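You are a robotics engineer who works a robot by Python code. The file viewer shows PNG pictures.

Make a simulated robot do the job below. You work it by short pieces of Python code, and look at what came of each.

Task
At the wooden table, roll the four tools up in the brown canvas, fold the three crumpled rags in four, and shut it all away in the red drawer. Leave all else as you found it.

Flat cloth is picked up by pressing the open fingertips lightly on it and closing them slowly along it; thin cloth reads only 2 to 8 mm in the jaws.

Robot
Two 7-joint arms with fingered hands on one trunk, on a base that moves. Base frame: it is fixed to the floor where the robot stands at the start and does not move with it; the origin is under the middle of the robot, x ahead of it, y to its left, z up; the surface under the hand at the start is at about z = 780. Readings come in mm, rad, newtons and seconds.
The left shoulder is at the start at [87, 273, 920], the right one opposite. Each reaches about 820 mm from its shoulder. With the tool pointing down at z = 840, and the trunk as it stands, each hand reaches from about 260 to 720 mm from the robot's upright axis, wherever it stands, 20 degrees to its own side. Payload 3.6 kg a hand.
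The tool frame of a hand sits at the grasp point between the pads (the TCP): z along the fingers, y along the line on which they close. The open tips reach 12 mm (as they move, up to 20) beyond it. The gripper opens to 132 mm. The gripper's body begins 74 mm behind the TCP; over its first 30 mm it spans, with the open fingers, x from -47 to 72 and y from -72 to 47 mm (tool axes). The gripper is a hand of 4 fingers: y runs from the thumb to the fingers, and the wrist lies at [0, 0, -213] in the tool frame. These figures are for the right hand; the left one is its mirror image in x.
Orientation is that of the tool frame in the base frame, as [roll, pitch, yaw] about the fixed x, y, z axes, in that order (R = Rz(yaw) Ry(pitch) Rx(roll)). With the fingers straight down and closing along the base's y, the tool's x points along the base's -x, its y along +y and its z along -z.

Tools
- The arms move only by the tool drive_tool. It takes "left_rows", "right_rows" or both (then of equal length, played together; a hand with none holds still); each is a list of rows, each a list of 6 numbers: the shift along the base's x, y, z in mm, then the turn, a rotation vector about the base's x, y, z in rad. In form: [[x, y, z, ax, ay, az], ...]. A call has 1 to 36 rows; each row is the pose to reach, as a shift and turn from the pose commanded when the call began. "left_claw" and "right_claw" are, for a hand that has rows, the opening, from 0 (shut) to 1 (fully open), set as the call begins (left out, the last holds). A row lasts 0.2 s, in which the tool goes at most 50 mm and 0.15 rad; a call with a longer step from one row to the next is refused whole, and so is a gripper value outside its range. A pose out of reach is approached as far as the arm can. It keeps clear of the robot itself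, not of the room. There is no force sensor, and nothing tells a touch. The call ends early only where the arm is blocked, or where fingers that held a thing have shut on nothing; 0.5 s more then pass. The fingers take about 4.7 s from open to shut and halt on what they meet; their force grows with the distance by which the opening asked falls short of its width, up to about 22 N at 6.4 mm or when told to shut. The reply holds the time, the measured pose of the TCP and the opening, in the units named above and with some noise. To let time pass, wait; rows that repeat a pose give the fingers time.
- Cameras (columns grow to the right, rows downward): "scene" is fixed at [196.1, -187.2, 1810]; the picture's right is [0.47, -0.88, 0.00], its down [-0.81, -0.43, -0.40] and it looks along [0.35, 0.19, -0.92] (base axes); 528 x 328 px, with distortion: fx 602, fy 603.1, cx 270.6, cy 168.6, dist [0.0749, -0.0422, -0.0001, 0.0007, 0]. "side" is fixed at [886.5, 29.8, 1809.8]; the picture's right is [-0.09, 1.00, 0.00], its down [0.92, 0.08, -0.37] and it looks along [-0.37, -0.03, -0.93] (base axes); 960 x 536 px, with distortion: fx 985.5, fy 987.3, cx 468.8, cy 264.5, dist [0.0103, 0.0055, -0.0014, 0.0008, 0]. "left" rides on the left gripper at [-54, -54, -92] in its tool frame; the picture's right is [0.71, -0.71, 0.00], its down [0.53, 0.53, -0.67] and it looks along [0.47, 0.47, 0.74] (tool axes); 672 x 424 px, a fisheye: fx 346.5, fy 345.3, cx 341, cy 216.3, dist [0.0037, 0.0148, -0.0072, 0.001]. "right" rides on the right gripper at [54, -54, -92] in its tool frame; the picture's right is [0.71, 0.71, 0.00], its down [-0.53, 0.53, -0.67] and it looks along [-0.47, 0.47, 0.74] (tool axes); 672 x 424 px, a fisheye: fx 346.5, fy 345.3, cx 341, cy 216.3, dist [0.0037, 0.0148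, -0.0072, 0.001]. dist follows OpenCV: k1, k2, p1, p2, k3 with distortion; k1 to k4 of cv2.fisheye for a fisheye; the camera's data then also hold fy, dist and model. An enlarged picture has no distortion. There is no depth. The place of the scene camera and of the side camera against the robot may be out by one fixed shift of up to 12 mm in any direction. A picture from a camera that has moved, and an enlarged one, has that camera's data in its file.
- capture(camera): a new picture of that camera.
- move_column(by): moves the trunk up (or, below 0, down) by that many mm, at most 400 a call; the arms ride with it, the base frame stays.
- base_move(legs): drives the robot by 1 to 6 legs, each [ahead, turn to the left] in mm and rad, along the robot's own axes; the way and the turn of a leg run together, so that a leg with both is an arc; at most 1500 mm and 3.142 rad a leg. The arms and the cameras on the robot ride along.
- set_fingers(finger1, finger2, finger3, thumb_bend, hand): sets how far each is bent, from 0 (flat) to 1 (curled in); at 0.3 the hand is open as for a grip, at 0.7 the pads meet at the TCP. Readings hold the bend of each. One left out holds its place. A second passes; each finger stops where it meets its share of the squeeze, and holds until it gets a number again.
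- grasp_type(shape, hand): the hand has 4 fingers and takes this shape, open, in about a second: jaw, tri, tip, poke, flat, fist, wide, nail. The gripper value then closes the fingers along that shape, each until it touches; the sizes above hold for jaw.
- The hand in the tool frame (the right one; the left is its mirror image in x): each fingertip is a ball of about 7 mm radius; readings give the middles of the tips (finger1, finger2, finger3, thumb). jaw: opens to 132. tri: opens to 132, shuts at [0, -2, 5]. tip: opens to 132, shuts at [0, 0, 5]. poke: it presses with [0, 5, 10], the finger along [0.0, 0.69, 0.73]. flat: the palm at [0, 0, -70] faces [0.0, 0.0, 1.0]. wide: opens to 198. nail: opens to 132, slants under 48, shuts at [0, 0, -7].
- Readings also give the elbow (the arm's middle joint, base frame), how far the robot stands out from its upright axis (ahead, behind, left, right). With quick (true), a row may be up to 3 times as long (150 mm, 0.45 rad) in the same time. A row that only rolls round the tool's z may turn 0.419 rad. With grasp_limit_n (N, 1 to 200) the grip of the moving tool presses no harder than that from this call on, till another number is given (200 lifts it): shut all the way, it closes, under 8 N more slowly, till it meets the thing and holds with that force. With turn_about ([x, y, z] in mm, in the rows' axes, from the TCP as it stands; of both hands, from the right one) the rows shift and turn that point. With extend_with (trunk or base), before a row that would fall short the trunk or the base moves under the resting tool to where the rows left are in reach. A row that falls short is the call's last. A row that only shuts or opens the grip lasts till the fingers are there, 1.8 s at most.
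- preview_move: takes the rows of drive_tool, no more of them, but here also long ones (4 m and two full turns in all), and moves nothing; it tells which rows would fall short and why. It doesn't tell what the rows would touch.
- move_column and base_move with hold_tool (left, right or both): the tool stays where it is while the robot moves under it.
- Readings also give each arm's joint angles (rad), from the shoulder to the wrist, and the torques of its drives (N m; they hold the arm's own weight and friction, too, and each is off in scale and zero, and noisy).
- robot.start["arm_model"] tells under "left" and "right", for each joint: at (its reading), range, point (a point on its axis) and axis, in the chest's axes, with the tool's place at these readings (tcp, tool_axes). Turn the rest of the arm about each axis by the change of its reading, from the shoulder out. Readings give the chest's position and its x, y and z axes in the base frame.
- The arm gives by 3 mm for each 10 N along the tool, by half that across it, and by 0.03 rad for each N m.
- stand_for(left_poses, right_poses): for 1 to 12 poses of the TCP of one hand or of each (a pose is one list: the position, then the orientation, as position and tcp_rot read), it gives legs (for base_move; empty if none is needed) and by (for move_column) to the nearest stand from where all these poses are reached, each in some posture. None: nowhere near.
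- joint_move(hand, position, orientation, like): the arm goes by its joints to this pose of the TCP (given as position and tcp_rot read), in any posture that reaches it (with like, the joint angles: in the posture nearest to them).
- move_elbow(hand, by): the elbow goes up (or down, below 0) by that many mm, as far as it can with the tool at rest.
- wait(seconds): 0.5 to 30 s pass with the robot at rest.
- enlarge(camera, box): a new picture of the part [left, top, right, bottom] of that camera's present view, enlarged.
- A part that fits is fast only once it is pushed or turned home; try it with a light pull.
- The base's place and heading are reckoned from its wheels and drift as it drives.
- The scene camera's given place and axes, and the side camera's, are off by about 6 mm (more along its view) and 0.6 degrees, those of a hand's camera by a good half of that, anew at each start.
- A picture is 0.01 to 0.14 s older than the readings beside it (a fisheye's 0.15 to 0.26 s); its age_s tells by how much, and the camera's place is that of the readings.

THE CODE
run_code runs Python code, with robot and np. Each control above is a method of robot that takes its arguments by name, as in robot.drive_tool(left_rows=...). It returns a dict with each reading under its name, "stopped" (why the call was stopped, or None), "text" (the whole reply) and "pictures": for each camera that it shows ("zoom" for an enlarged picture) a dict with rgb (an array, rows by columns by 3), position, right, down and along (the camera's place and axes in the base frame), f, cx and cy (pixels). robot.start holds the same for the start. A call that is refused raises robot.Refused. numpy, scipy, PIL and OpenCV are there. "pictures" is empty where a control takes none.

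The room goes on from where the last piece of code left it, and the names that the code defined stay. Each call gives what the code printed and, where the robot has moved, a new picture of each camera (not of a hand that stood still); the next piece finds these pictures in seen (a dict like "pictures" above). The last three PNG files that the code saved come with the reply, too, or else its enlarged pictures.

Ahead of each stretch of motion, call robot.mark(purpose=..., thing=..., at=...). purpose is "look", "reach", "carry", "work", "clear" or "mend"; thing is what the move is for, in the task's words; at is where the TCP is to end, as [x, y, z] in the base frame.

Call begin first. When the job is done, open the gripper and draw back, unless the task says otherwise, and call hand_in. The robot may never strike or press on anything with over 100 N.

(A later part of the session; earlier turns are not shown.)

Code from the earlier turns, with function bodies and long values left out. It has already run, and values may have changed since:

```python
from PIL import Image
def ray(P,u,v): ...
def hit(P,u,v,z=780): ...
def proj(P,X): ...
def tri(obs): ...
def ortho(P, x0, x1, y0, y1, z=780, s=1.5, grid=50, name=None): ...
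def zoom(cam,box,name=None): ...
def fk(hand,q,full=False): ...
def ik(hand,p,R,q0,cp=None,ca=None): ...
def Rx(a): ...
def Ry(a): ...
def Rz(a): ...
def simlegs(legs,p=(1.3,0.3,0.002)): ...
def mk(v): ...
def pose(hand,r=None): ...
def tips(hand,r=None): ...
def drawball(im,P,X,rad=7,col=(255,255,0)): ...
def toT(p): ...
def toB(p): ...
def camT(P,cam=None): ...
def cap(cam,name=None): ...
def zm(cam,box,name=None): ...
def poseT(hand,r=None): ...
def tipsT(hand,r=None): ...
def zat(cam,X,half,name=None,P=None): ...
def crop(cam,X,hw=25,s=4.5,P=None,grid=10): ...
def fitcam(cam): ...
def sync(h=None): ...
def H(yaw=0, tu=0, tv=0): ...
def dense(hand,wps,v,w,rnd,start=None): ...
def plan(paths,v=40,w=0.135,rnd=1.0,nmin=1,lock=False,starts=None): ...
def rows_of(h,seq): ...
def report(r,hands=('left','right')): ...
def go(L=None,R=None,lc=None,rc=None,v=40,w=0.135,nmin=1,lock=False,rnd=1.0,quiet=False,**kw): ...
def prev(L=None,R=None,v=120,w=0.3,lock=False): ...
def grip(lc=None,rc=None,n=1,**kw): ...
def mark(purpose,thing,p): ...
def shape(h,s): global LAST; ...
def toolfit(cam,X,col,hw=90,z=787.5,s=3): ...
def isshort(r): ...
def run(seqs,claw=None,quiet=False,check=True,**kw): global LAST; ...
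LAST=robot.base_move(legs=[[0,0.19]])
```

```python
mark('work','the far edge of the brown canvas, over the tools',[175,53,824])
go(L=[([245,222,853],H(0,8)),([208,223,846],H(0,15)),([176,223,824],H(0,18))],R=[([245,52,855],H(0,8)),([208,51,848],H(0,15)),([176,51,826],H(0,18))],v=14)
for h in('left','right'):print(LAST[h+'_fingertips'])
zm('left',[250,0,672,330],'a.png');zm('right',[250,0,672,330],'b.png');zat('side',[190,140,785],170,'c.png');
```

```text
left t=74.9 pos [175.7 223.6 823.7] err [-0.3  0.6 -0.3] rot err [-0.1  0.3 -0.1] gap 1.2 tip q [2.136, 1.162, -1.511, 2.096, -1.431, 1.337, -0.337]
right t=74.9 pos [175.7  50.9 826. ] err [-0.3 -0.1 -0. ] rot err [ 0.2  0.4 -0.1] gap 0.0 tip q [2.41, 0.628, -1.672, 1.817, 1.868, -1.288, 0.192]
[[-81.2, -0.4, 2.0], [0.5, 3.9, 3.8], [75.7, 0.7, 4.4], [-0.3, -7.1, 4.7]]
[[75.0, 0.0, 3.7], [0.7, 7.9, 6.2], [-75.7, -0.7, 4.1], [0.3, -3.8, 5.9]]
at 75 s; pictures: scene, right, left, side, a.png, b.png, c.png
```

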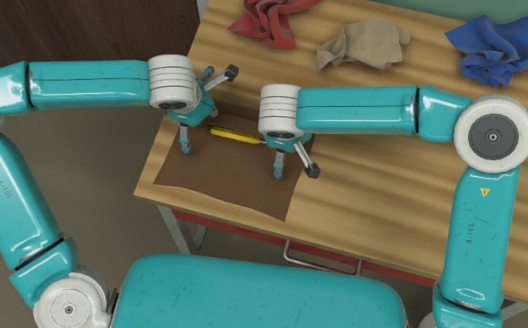

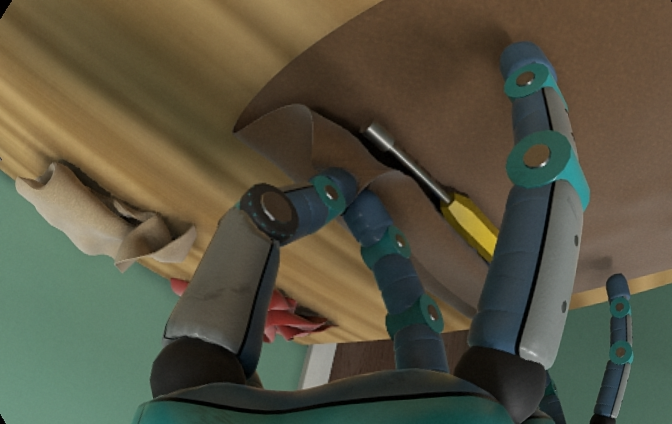

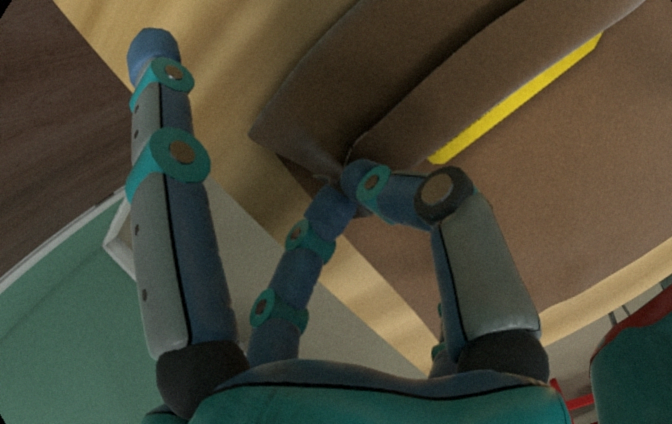

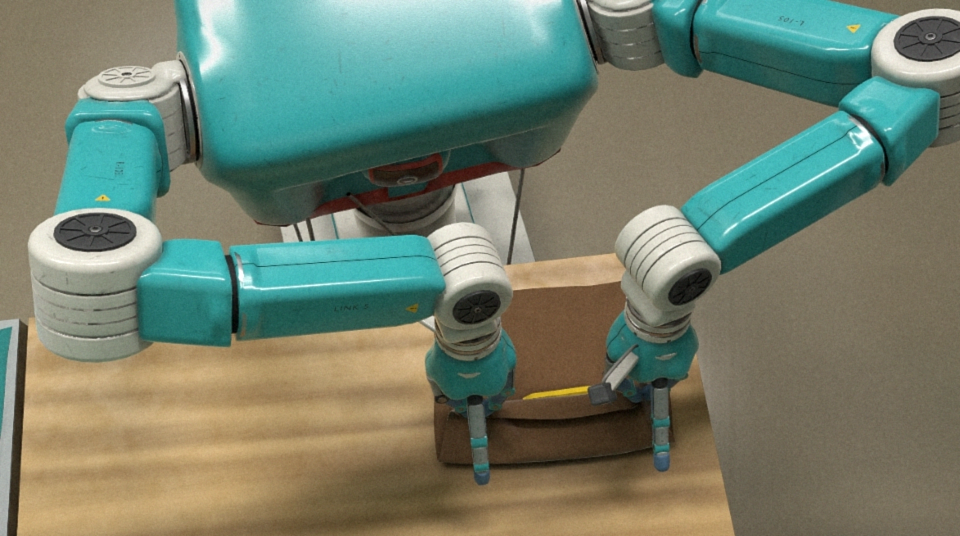

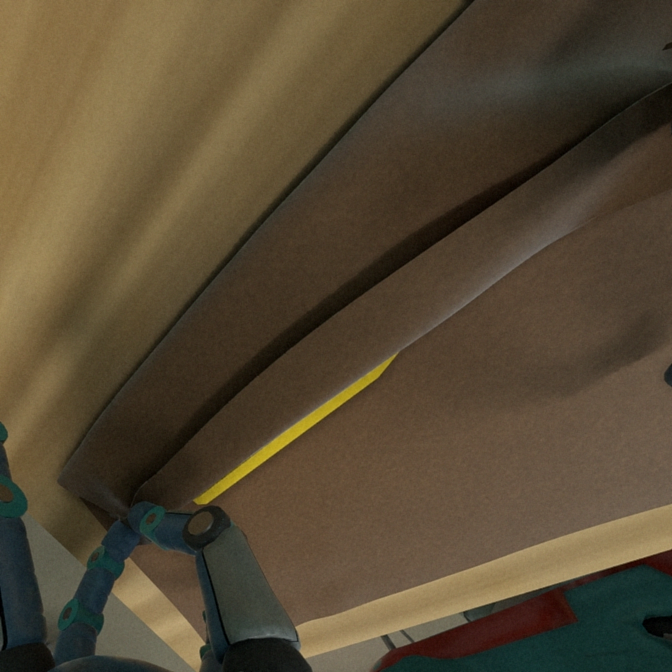

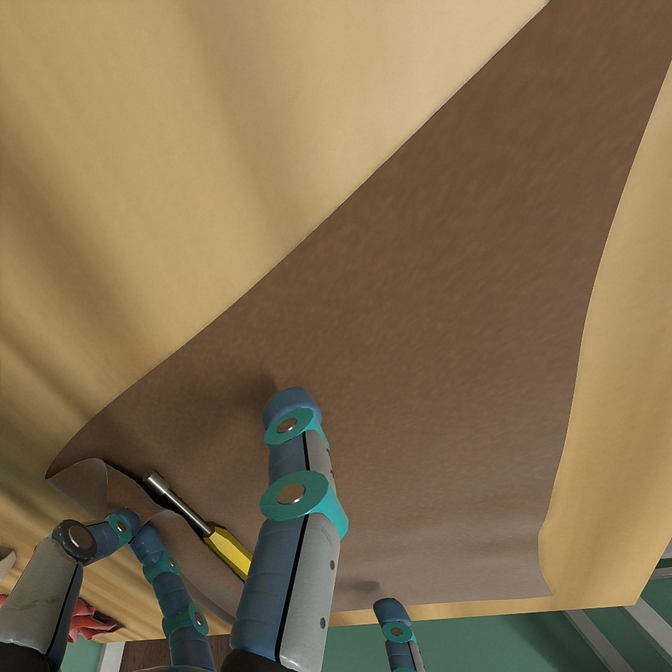

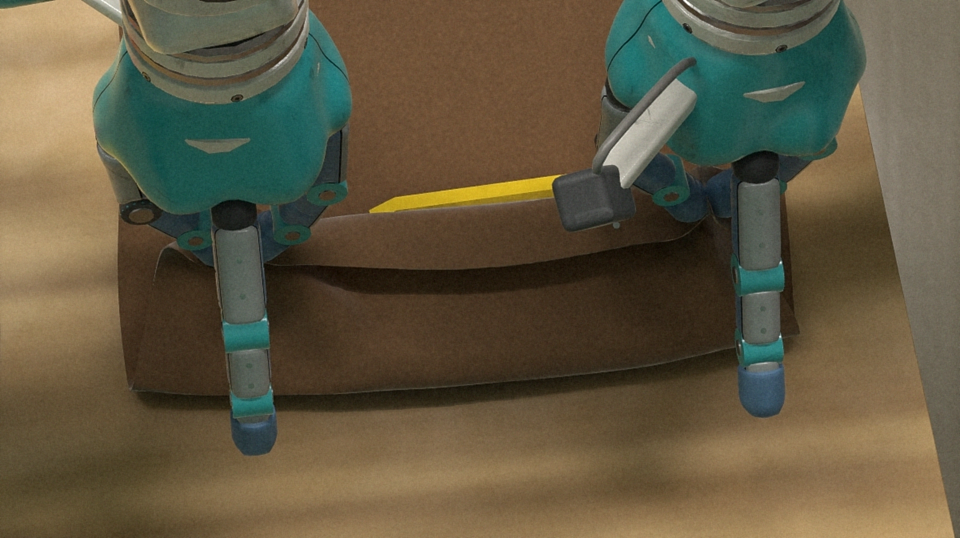

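```python
a=crop('side',[190,140,788],hw=140,s=3.2,grid=20)[0]
Image.fromarray(a[150:750]).save('a.png')
a=crop('scene',[190,140,788],hw=140,s=3.2,grid=20)[0]
Image.fromarray(a[150:750]).save('b.png')
zm('right',[215,70,425,260],'c.png');
```

```text
at 75 s; pictures: a.png, b.png, c.png
```

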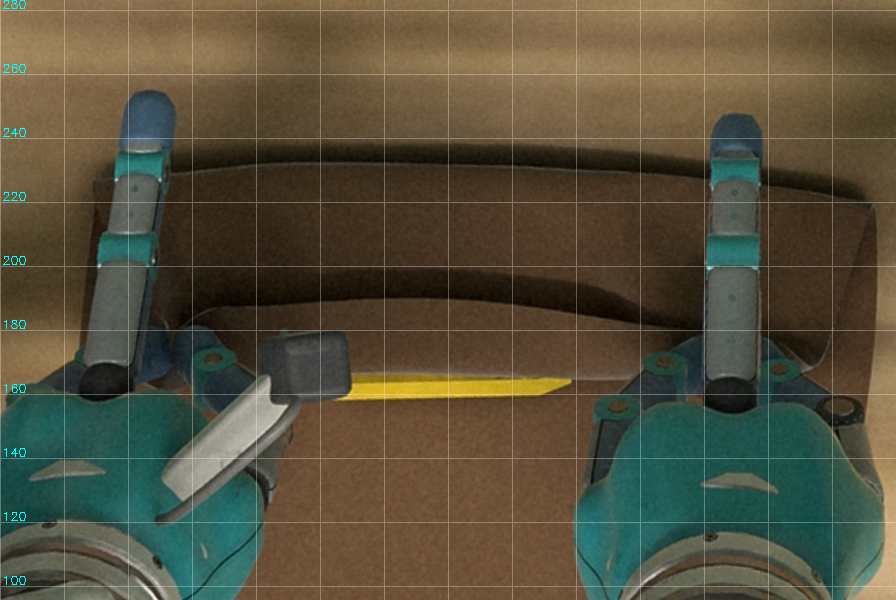

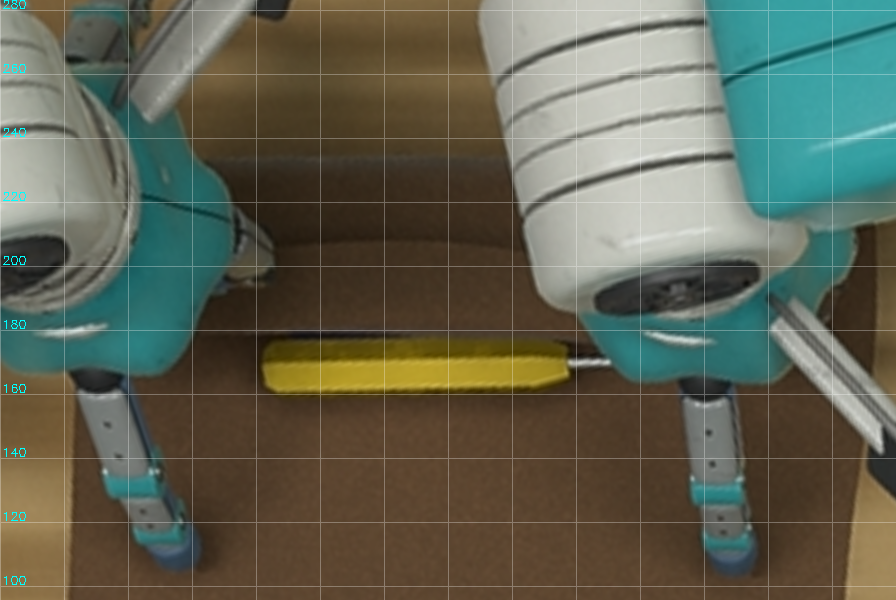

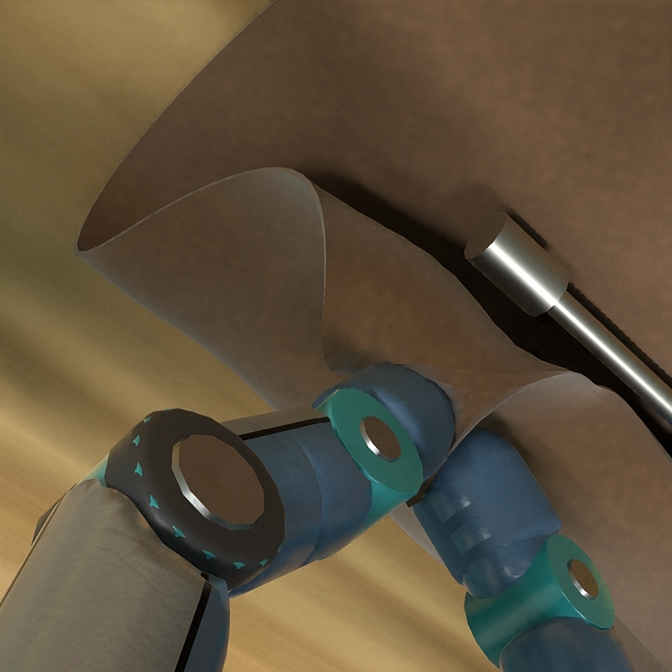

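```python
go(L=[([180,224,839],H(0,36))],R=[([180,50,841],H(0,36))],v=14,w=0.09)
zat('side',[190,140,785],170,'a.png')
mark('clear','the far edge of the brown canvas',[140,40,865])
grip(lc=22,rc=22)
zat('side',[190,140,785],170,'b.png')
zm('right',[150,0,500,300],'c.png');
```

```text
left t=76.1 pos [180.  224.2 838.7] err [-0.   0.2 -0.3] rot err [ 0.1 -0.2 -0.4] gap 1.2 tip q [2.147, 1.237, -1.506, 2.323, -1.782, 1.278, -0.094]
right t=76.1 pos [179.3  50.3 841.1] err [-0.7  0.3  0.1] rot err [0.  0.  0.3] gap 0.0 tip q [2.548, 0.583, -1.749, 1.976, 1.616, -1.281, 0.454]
left t=77.4 pos [179.4 225.1 839. ] err [-0.6  1.1 -0. ] rot err [ 0.2  0.  -0.2] gap 21.2 tip q [2.147, 1.239, -1.504, 2.323, -1.778, 1.279, -0.096]
right t=77.4 pos [179.4  49.4 840.8] err [-0.6 -0.6 -0.2] rot err [-0.1  0.1  0.3] gap 23.2 tip q [2.546, 0.583, -1.749, 1.976, 1.618, -1.283, 0.452]
at 77 s; pictures: scene, right, left, side, a.png, b.png, c.png
```

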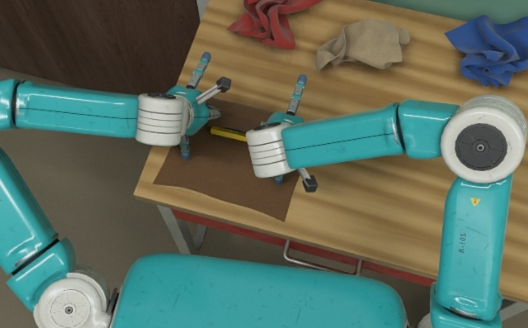

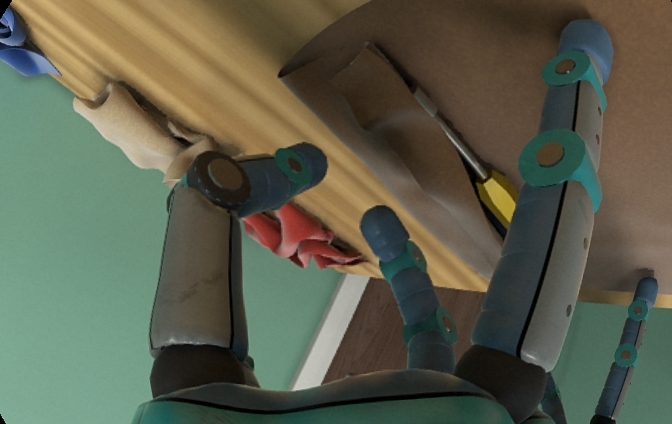

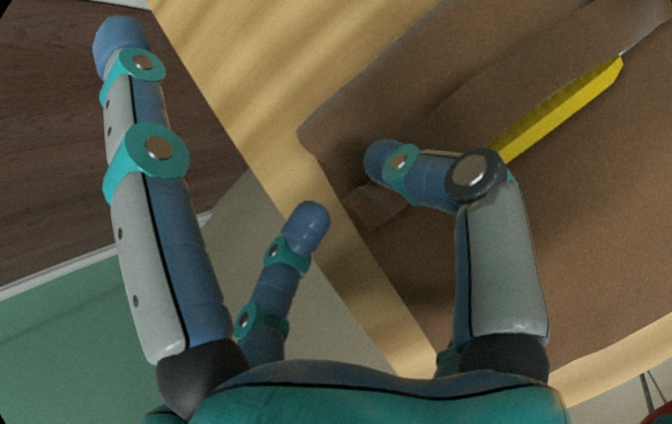

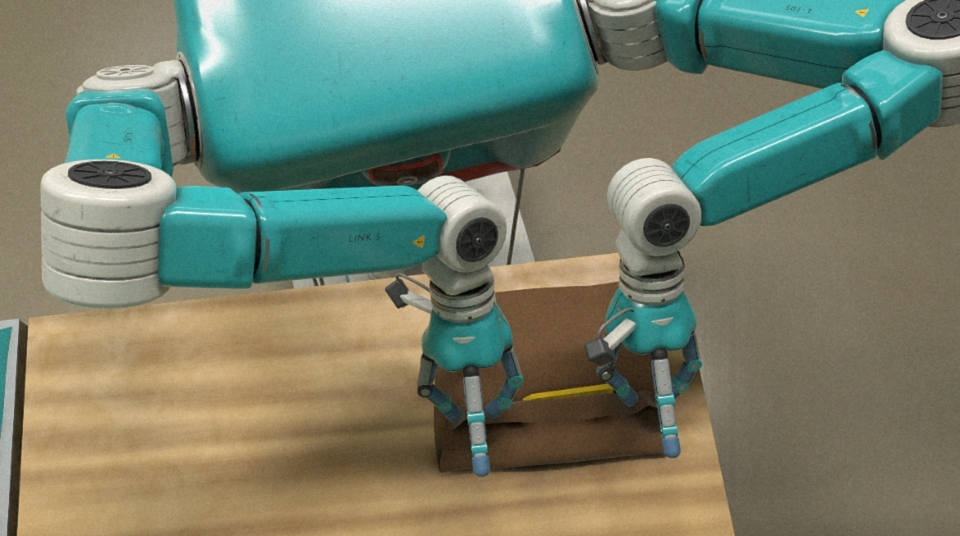

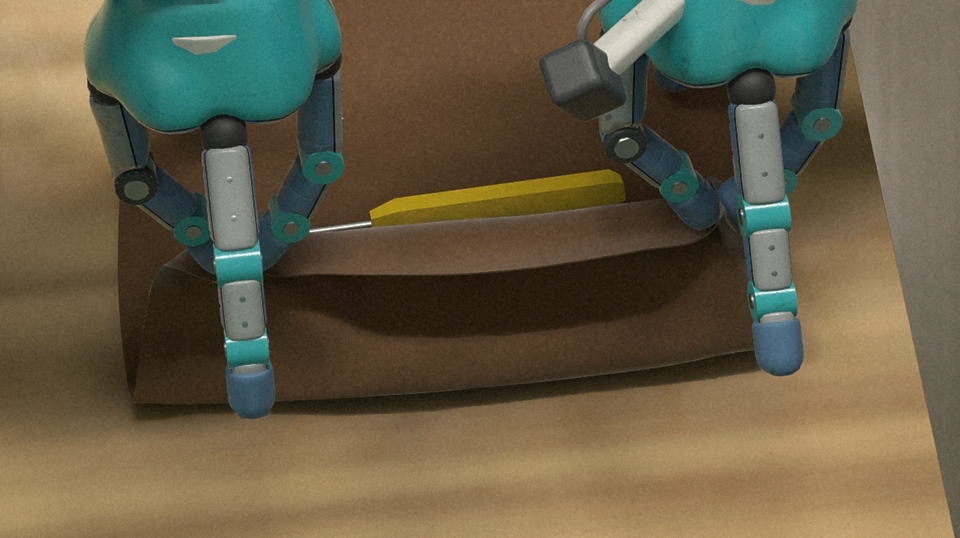

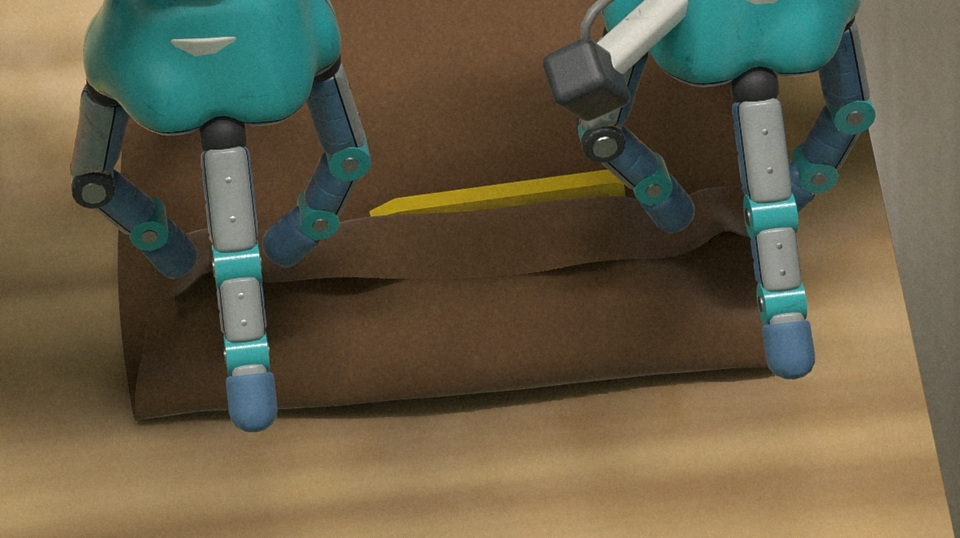

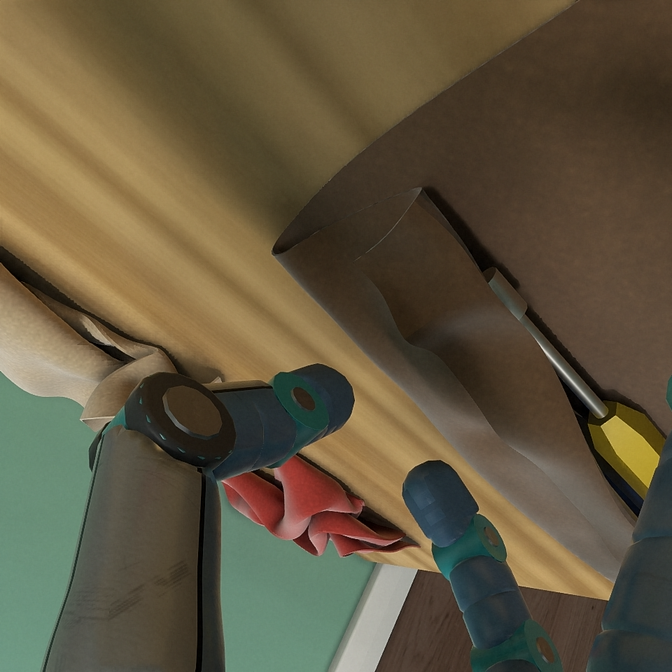

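```python
mark('reach','the brown canvas, on top of the tools',[219,154,806])
go(R=[([170,25,862],H(10,25)),([150,-70,850],H(45,0,8))],L=[([195,205,850],H(0,22)),([219,156,830],H(0,0)),([219,154,816],None,7)],lc=49,rc=60,v=25)
a=crop('right',[190,100,788],hw=100,s=4,grid=20)[0];Image.fromarray(a).save('a.png')
zm('right',[230,130,450,330],'b.png');zm('left',[150,0,560,350],'c.png');
```

```text
left t=79.5 pos [218.6 154.7 815.9] err [-0.4  0.7 -0.1] rot err [-0.1 -0.1 -0. ] gap 47.8 tip q [2.117, 0.791, -1.522, 1.567, -1.162, 1.499, -0.536]
right t=79.5 pos [149.6 -69.8 849.9] err [-0.4  0.2 -0.1] rot err [ 0.2 -0.   0.1] gap 60.0 tip q [2.248, 1.127, -1.525, 2.063, 2.108, -1.326, -0.85]
at 79 s; pictures: scene, right, left, side, a.png, b.png, c.png
```

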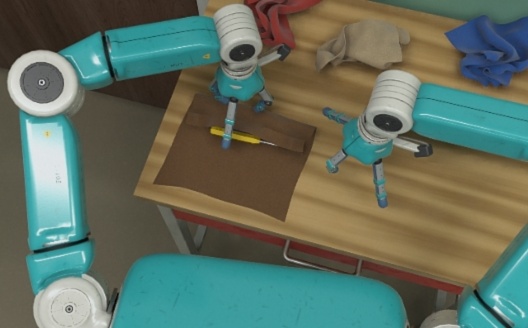

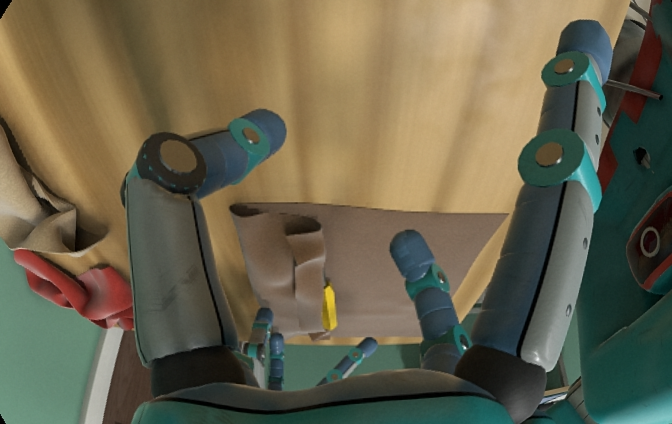

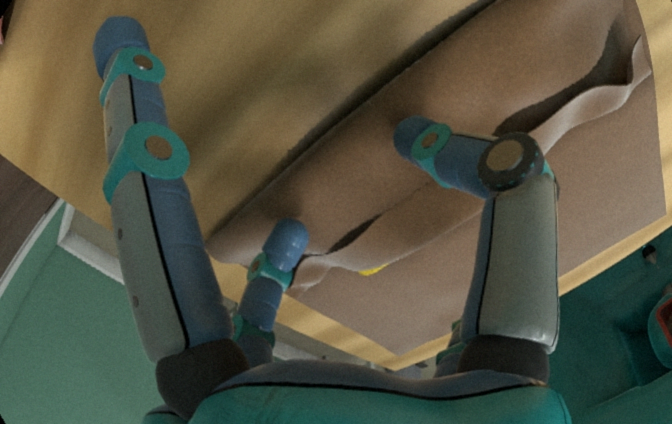

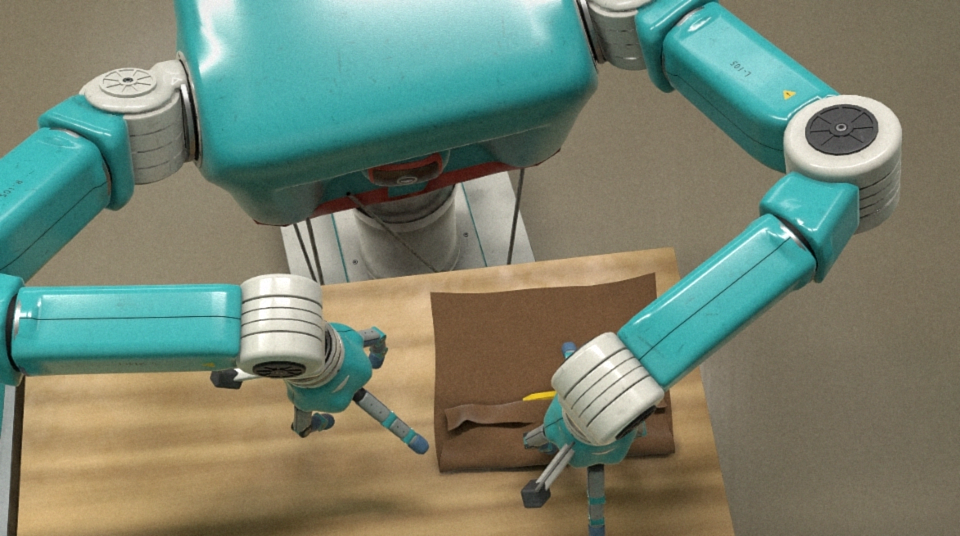

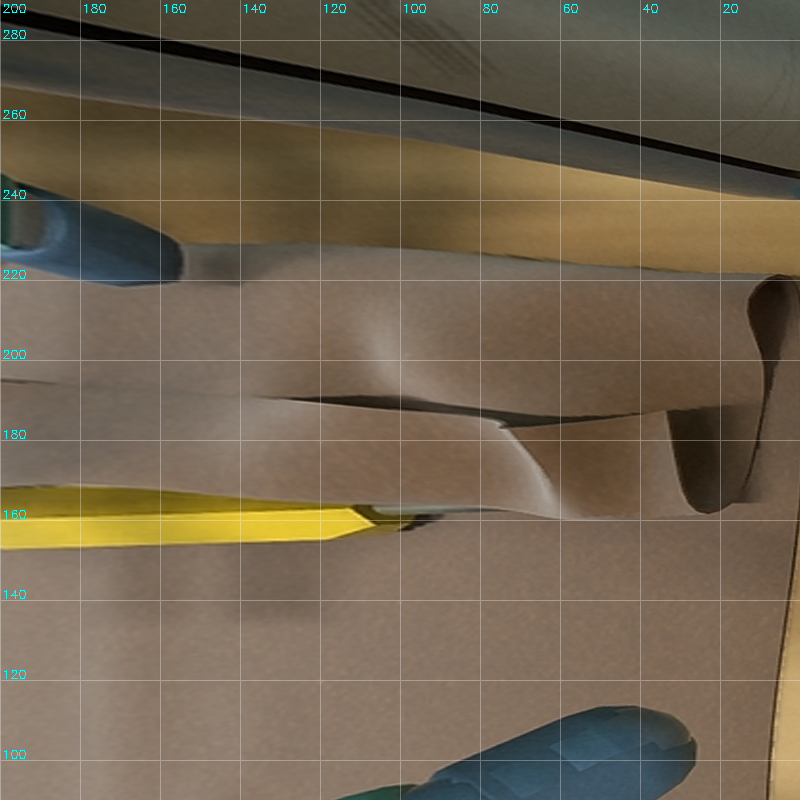

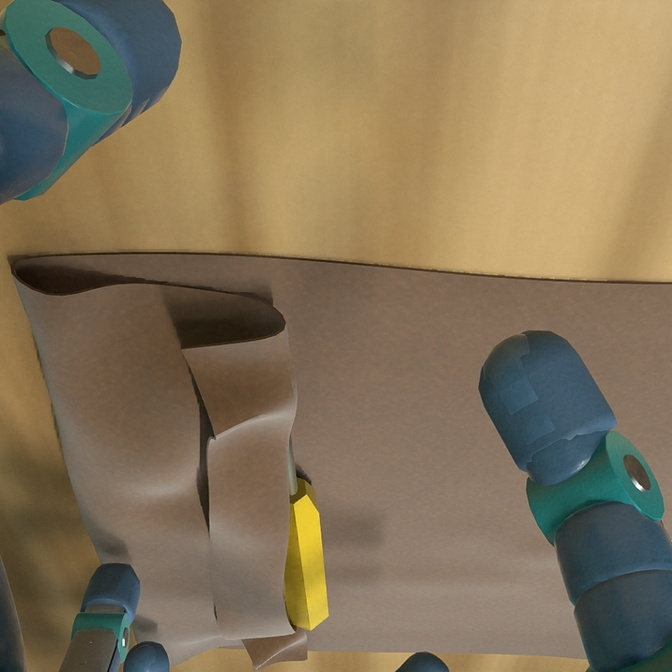

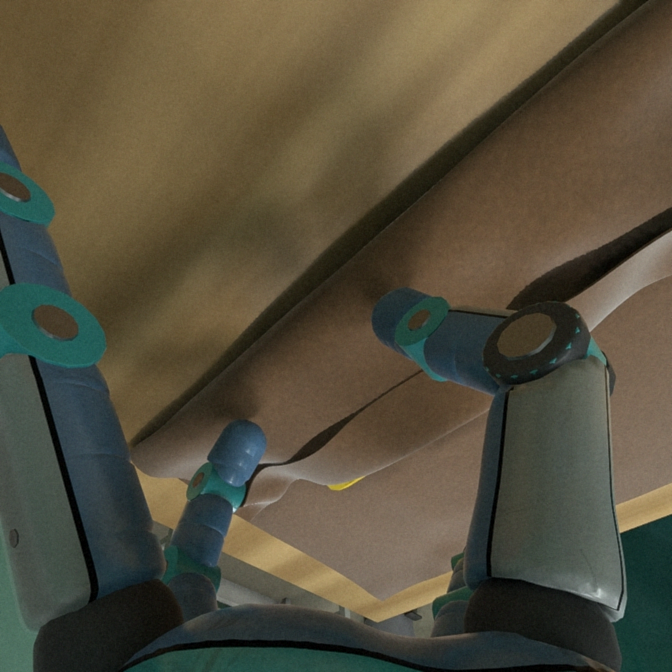

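```python
Zr=zm('right',[230,130,450,330]);Zl=zm('left',[440,0,672,200],'a.png')
Zs=zat('side',[195,60,790],70,'b.png')
Zl2=zm('left',[230,200,390,340],'c.png')
```

```text
at 79 s; pictures: a.png, b.png, c.png
```

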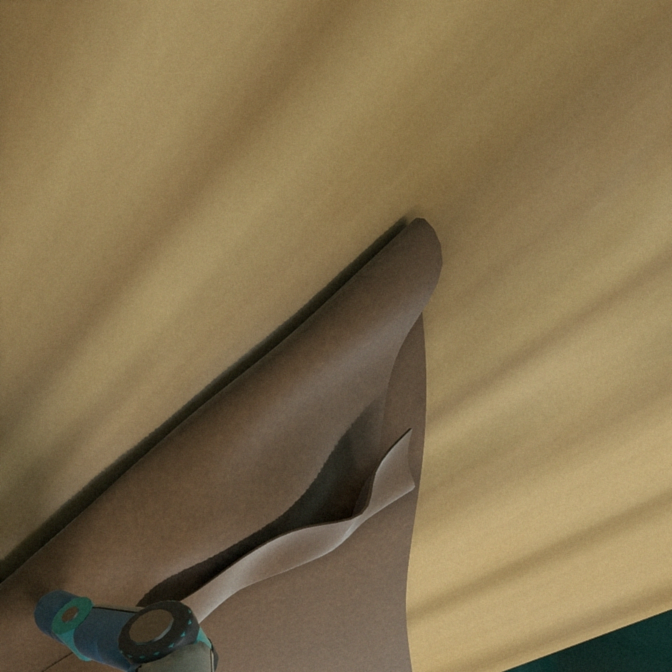

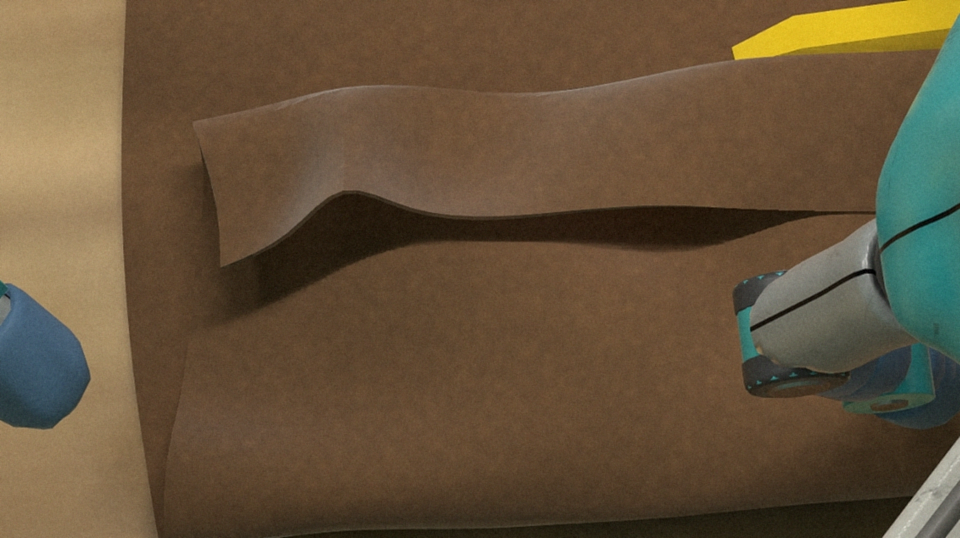

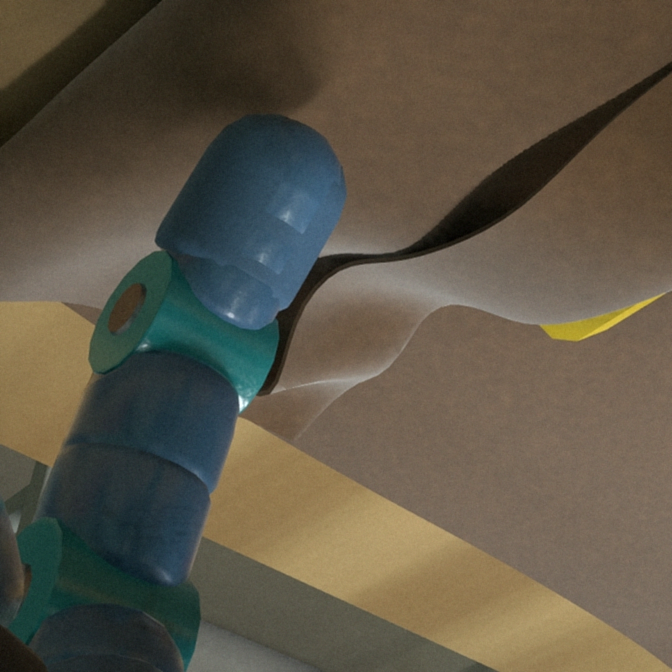

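```python
print('corner',tri([(Zr,182,348),(Zl,411,429),(Zs,220,266)]))
print('hump',tri([(Zr,213,438),(Zl,367,508),(Zs,350,191)]))
print('hinge',tri([(Zr,285,322),(Zl,414,488),(Zs,193,122)]))
print('corner rs',tri([(Zr,182,348),(Zs,220,266)]),'hump rs',tri([(Zr,213,438),(Zs,350,191)]))
Zs2=zat('side',[190,235,790],40,'a.png');Zc2=zat('scene',[190,235,790],45,'b.png');Zr2=zm('right',[275,300,350,350],'c.png')
```

```text
corner (array([187.27,  22.21, 795.13]), [2.4, 0.9, 3.3])
hump (array([181.37,  41.61, 807.28]), [2.7, 0.3, 2.5])
hinge (array([163.7 ,  19.73, 790.12]), [2.3, 0.9, 3.1])
corner rs (array([187.6,  21.7, 795.4]), [2.8, 2.8]) hump rs (array([181.3 ,  41.82, 807.15]), [2.6, 2.6])
at 79 s; pictures: a.png, b.png, c.png
```

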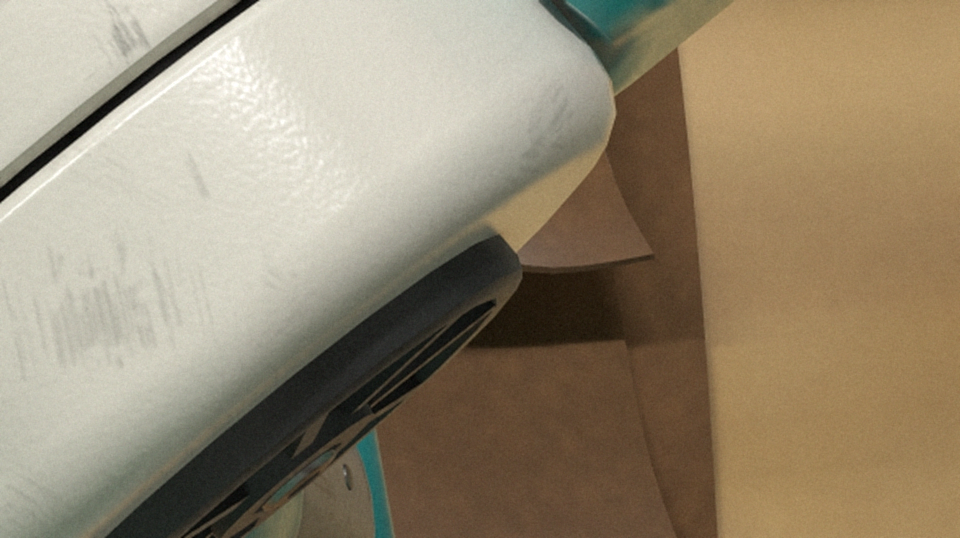

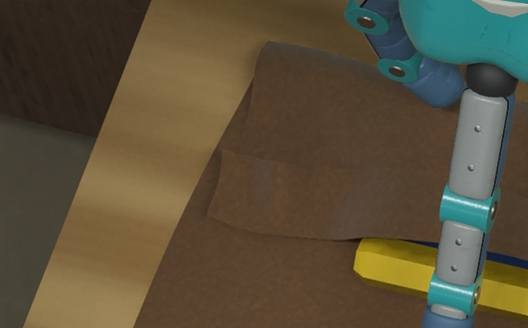

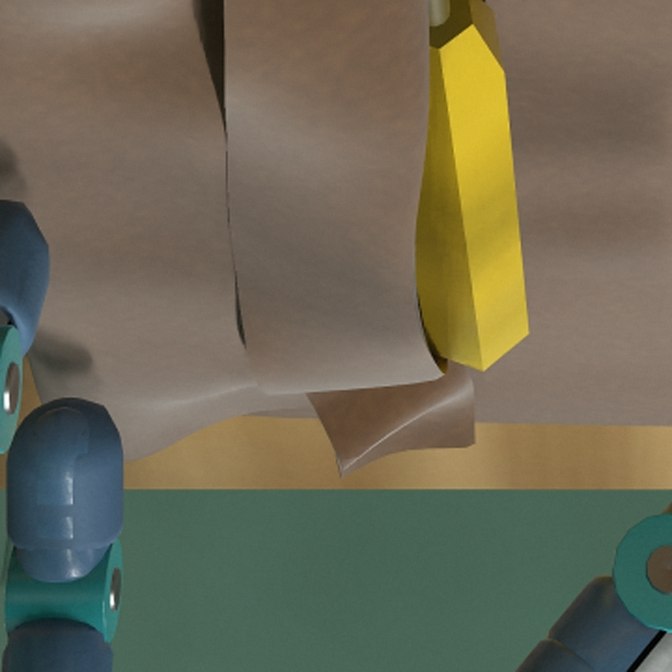

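```python
print('humpL',tri([(Zr2,343,474),(Zl2,272,393)]),'cornerL',tri([(Zs2,653,257),(Zc2,222,151)]))
mark('work','the edge strip of the brown canvas',[135,40,803])
go(L=[([216,200,826],H(0)),([210,233,816],H(0)),([200,234,799],None,8)],R=[([190,0,840],H(15)),([210,39,818],H(0)),([200,39,802],None,8)],lc=8,rc=8,v=20,lock=True)
zat('side',[190,140,785],170,'a.png');zm('left',[200,60,500,330],'b.png');zm('right',[200,60,500,330],'c.png');
```

```text
humpL (array([182.36, 230.94, 796.11]), [1.9, 1.9]) cornerL (array([190.27, 249.5 , 791.72]), [0.1, 0.1])
left t=81.8 pos [199.8 234.9 798.7] err [-0.2  0.9 -0.3] rot err [-0.  -0.3 -0. ] gap 7.4 tip q [2.046, 1.028, -1.525, 1.752, -1.213, 1.482, -0.602]
right t=81.8 pos [199.4  38.5 801.7] err [-0.6 -0.5 -0.3] rot err [-0.1  0.3  0.2] gap 7.6 tip q [2.279, 0.639, -1.7, 1.585, 2.124, -1.328, -0.141]
at 82 s; pictures: scene, right, left, side, a.png, b.png, c.png
```

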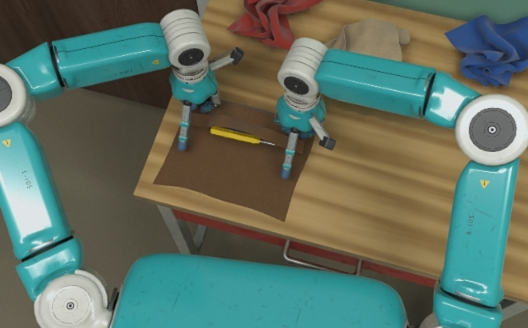

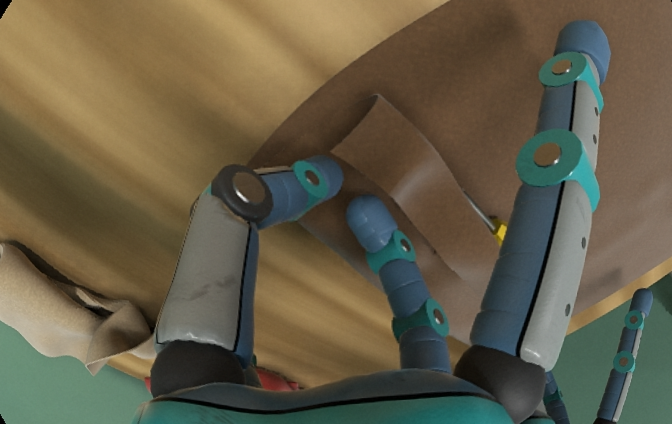

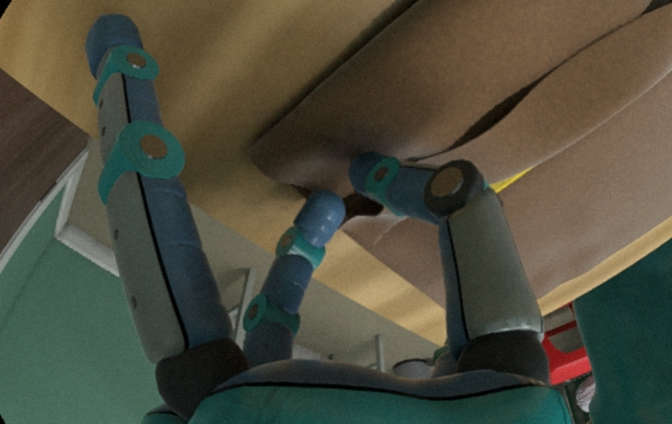

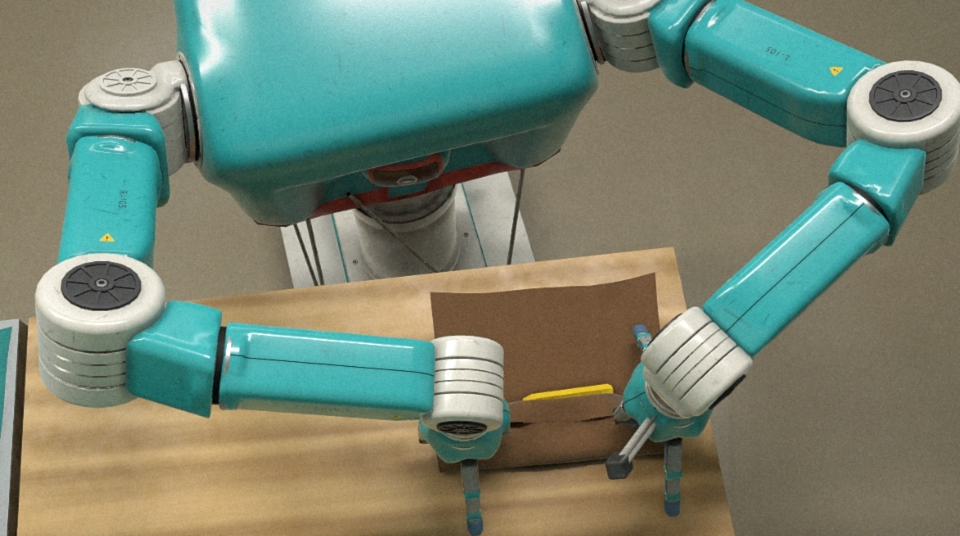

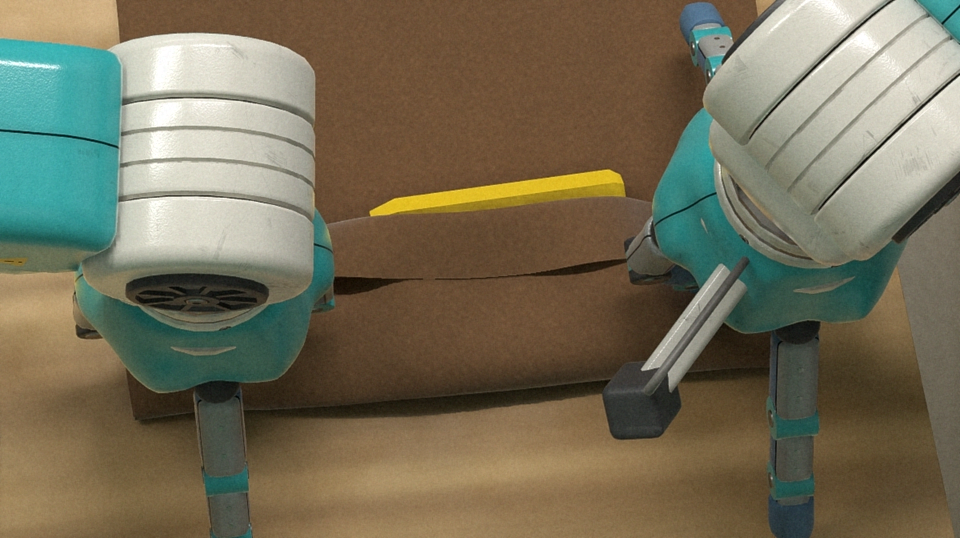

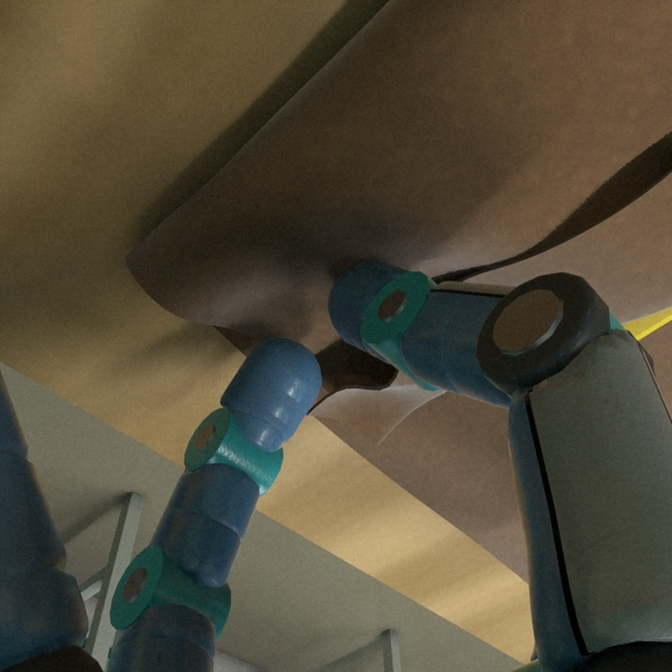

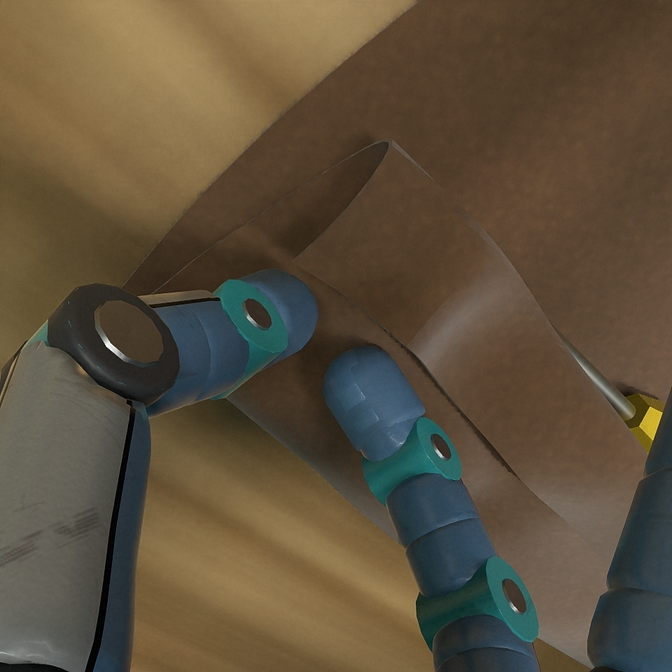

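```python
go(L=[([194,235,794.5],None),([172,235,794.5],None),([152,235,799],None),([140,235,803],None)],R=[([194,36,800],None),([172,36,800.5],None),([152,36,802],None),([140,36,805],None)],v=9,lock=True)
zat('side',[190,140,785],170,'a.png');zm('left',[250,0,672,330],'b.png');zm('right',[200,60,500,330],'c.png');
```

```text
left t=83.8 pos [139.8 235.8 802.5] err [-0.2  0.8 -0.5] rot err [-0.  -0.2 -0. ] gap 7.4 tip q [2.084, 1.145, -1.52, 2.005, -1.185, 1.452, -0.466]
right t=83.8 pos [139.9  36.3 805.1] err [-0.1  0.3  0.1] rot err [0.1 0.3 0.2] gap 7.8 tip q [2.347, 0.668, -1.682, 1.792, 2.143, -1.264, 0.028]
at 84 s; pictures: scene, right, left, side, a.png, b.png, c.png
```

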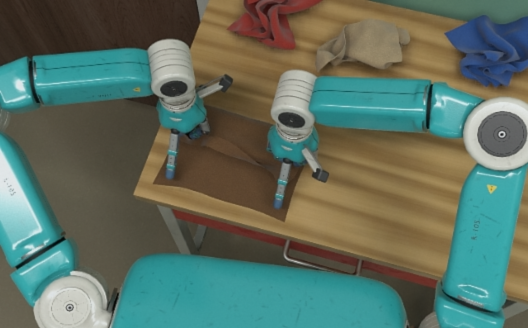

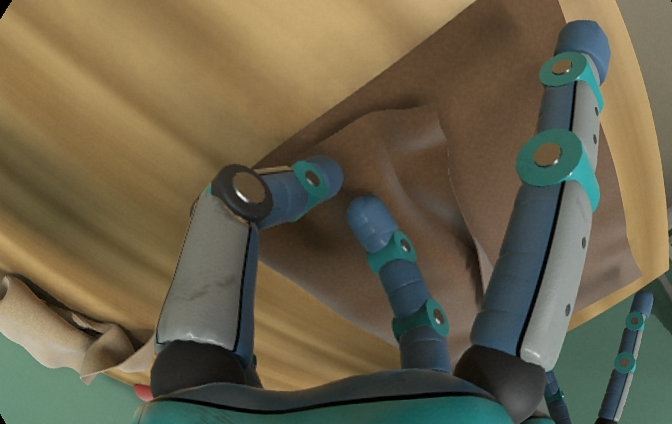

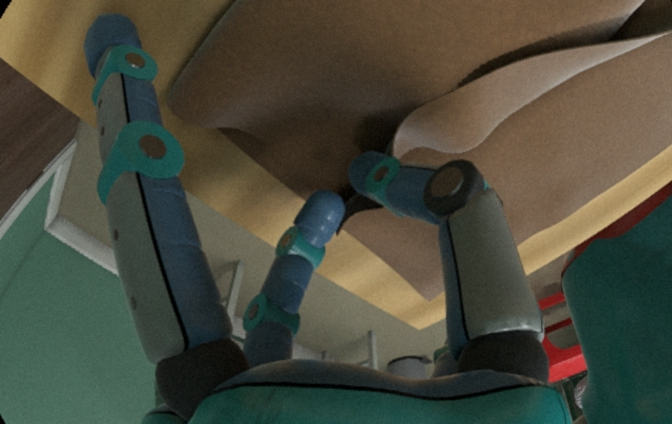

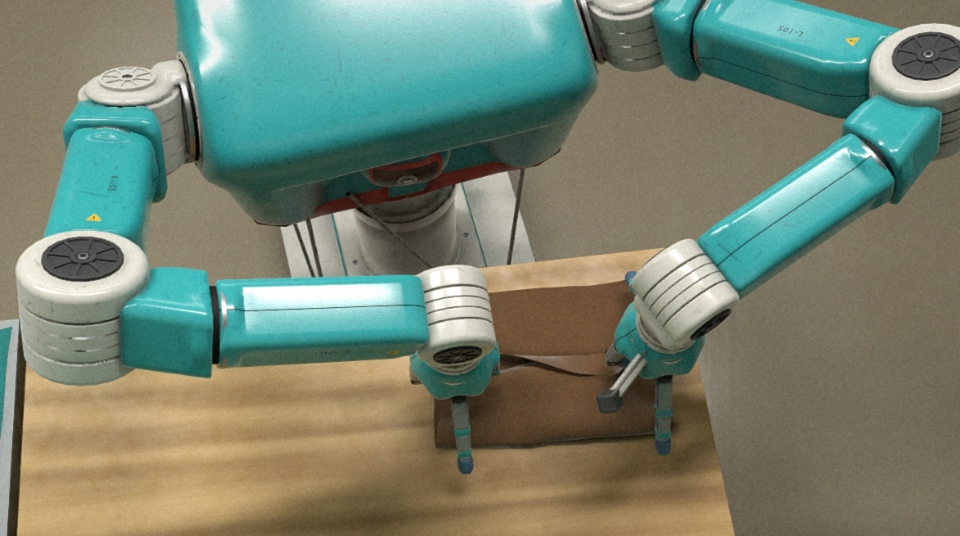

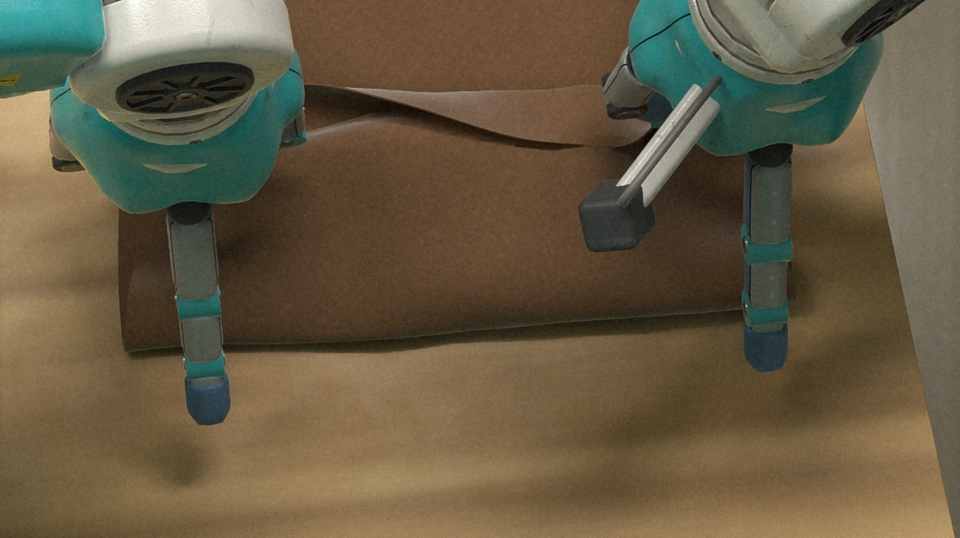

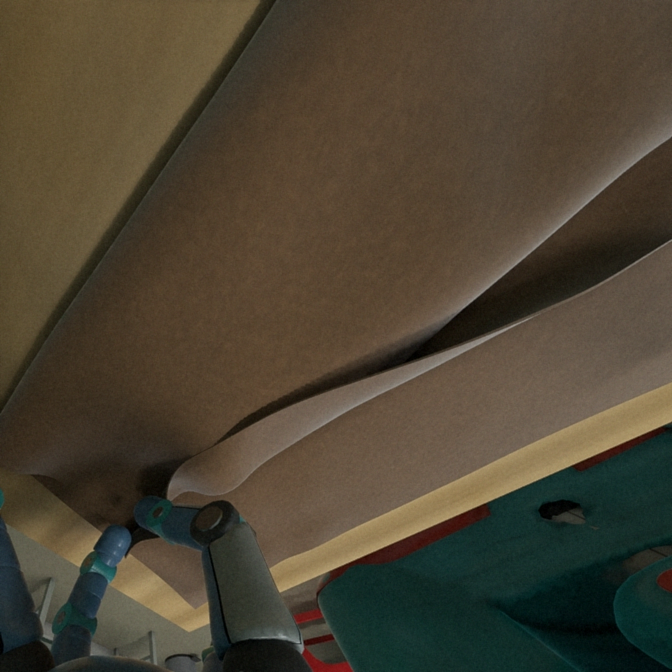

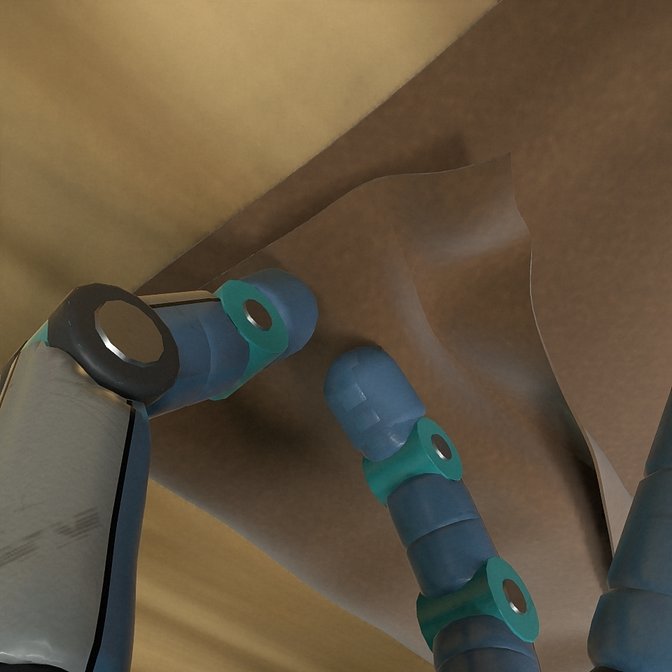

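```python
go(L=[([131,230,813],None),([116,224,812],None),([100,220,806],None)],v=9)
zat('side',[160,140,785],170,'a.png');zm('left',[250,0,672,330],'b.png')
a=crop('scene',[140,140,785],hw=140,s=3.2,grid=20)[0]
Image.fromarray(a[150:]).save('c.png')
```

```text
left t=85.3 pos [ 99.9 220.6 805.9] err [-0.1  0.6 -0.1] rot err [-0.1 -0.3 -0. ] gap 7.4 tip q [2.112, 1.168, -1.489, 2.149, -1.159, 1.436, -0.339]
at 85 s; pictures: scene, left, side, a.png, b.png, c.png
```

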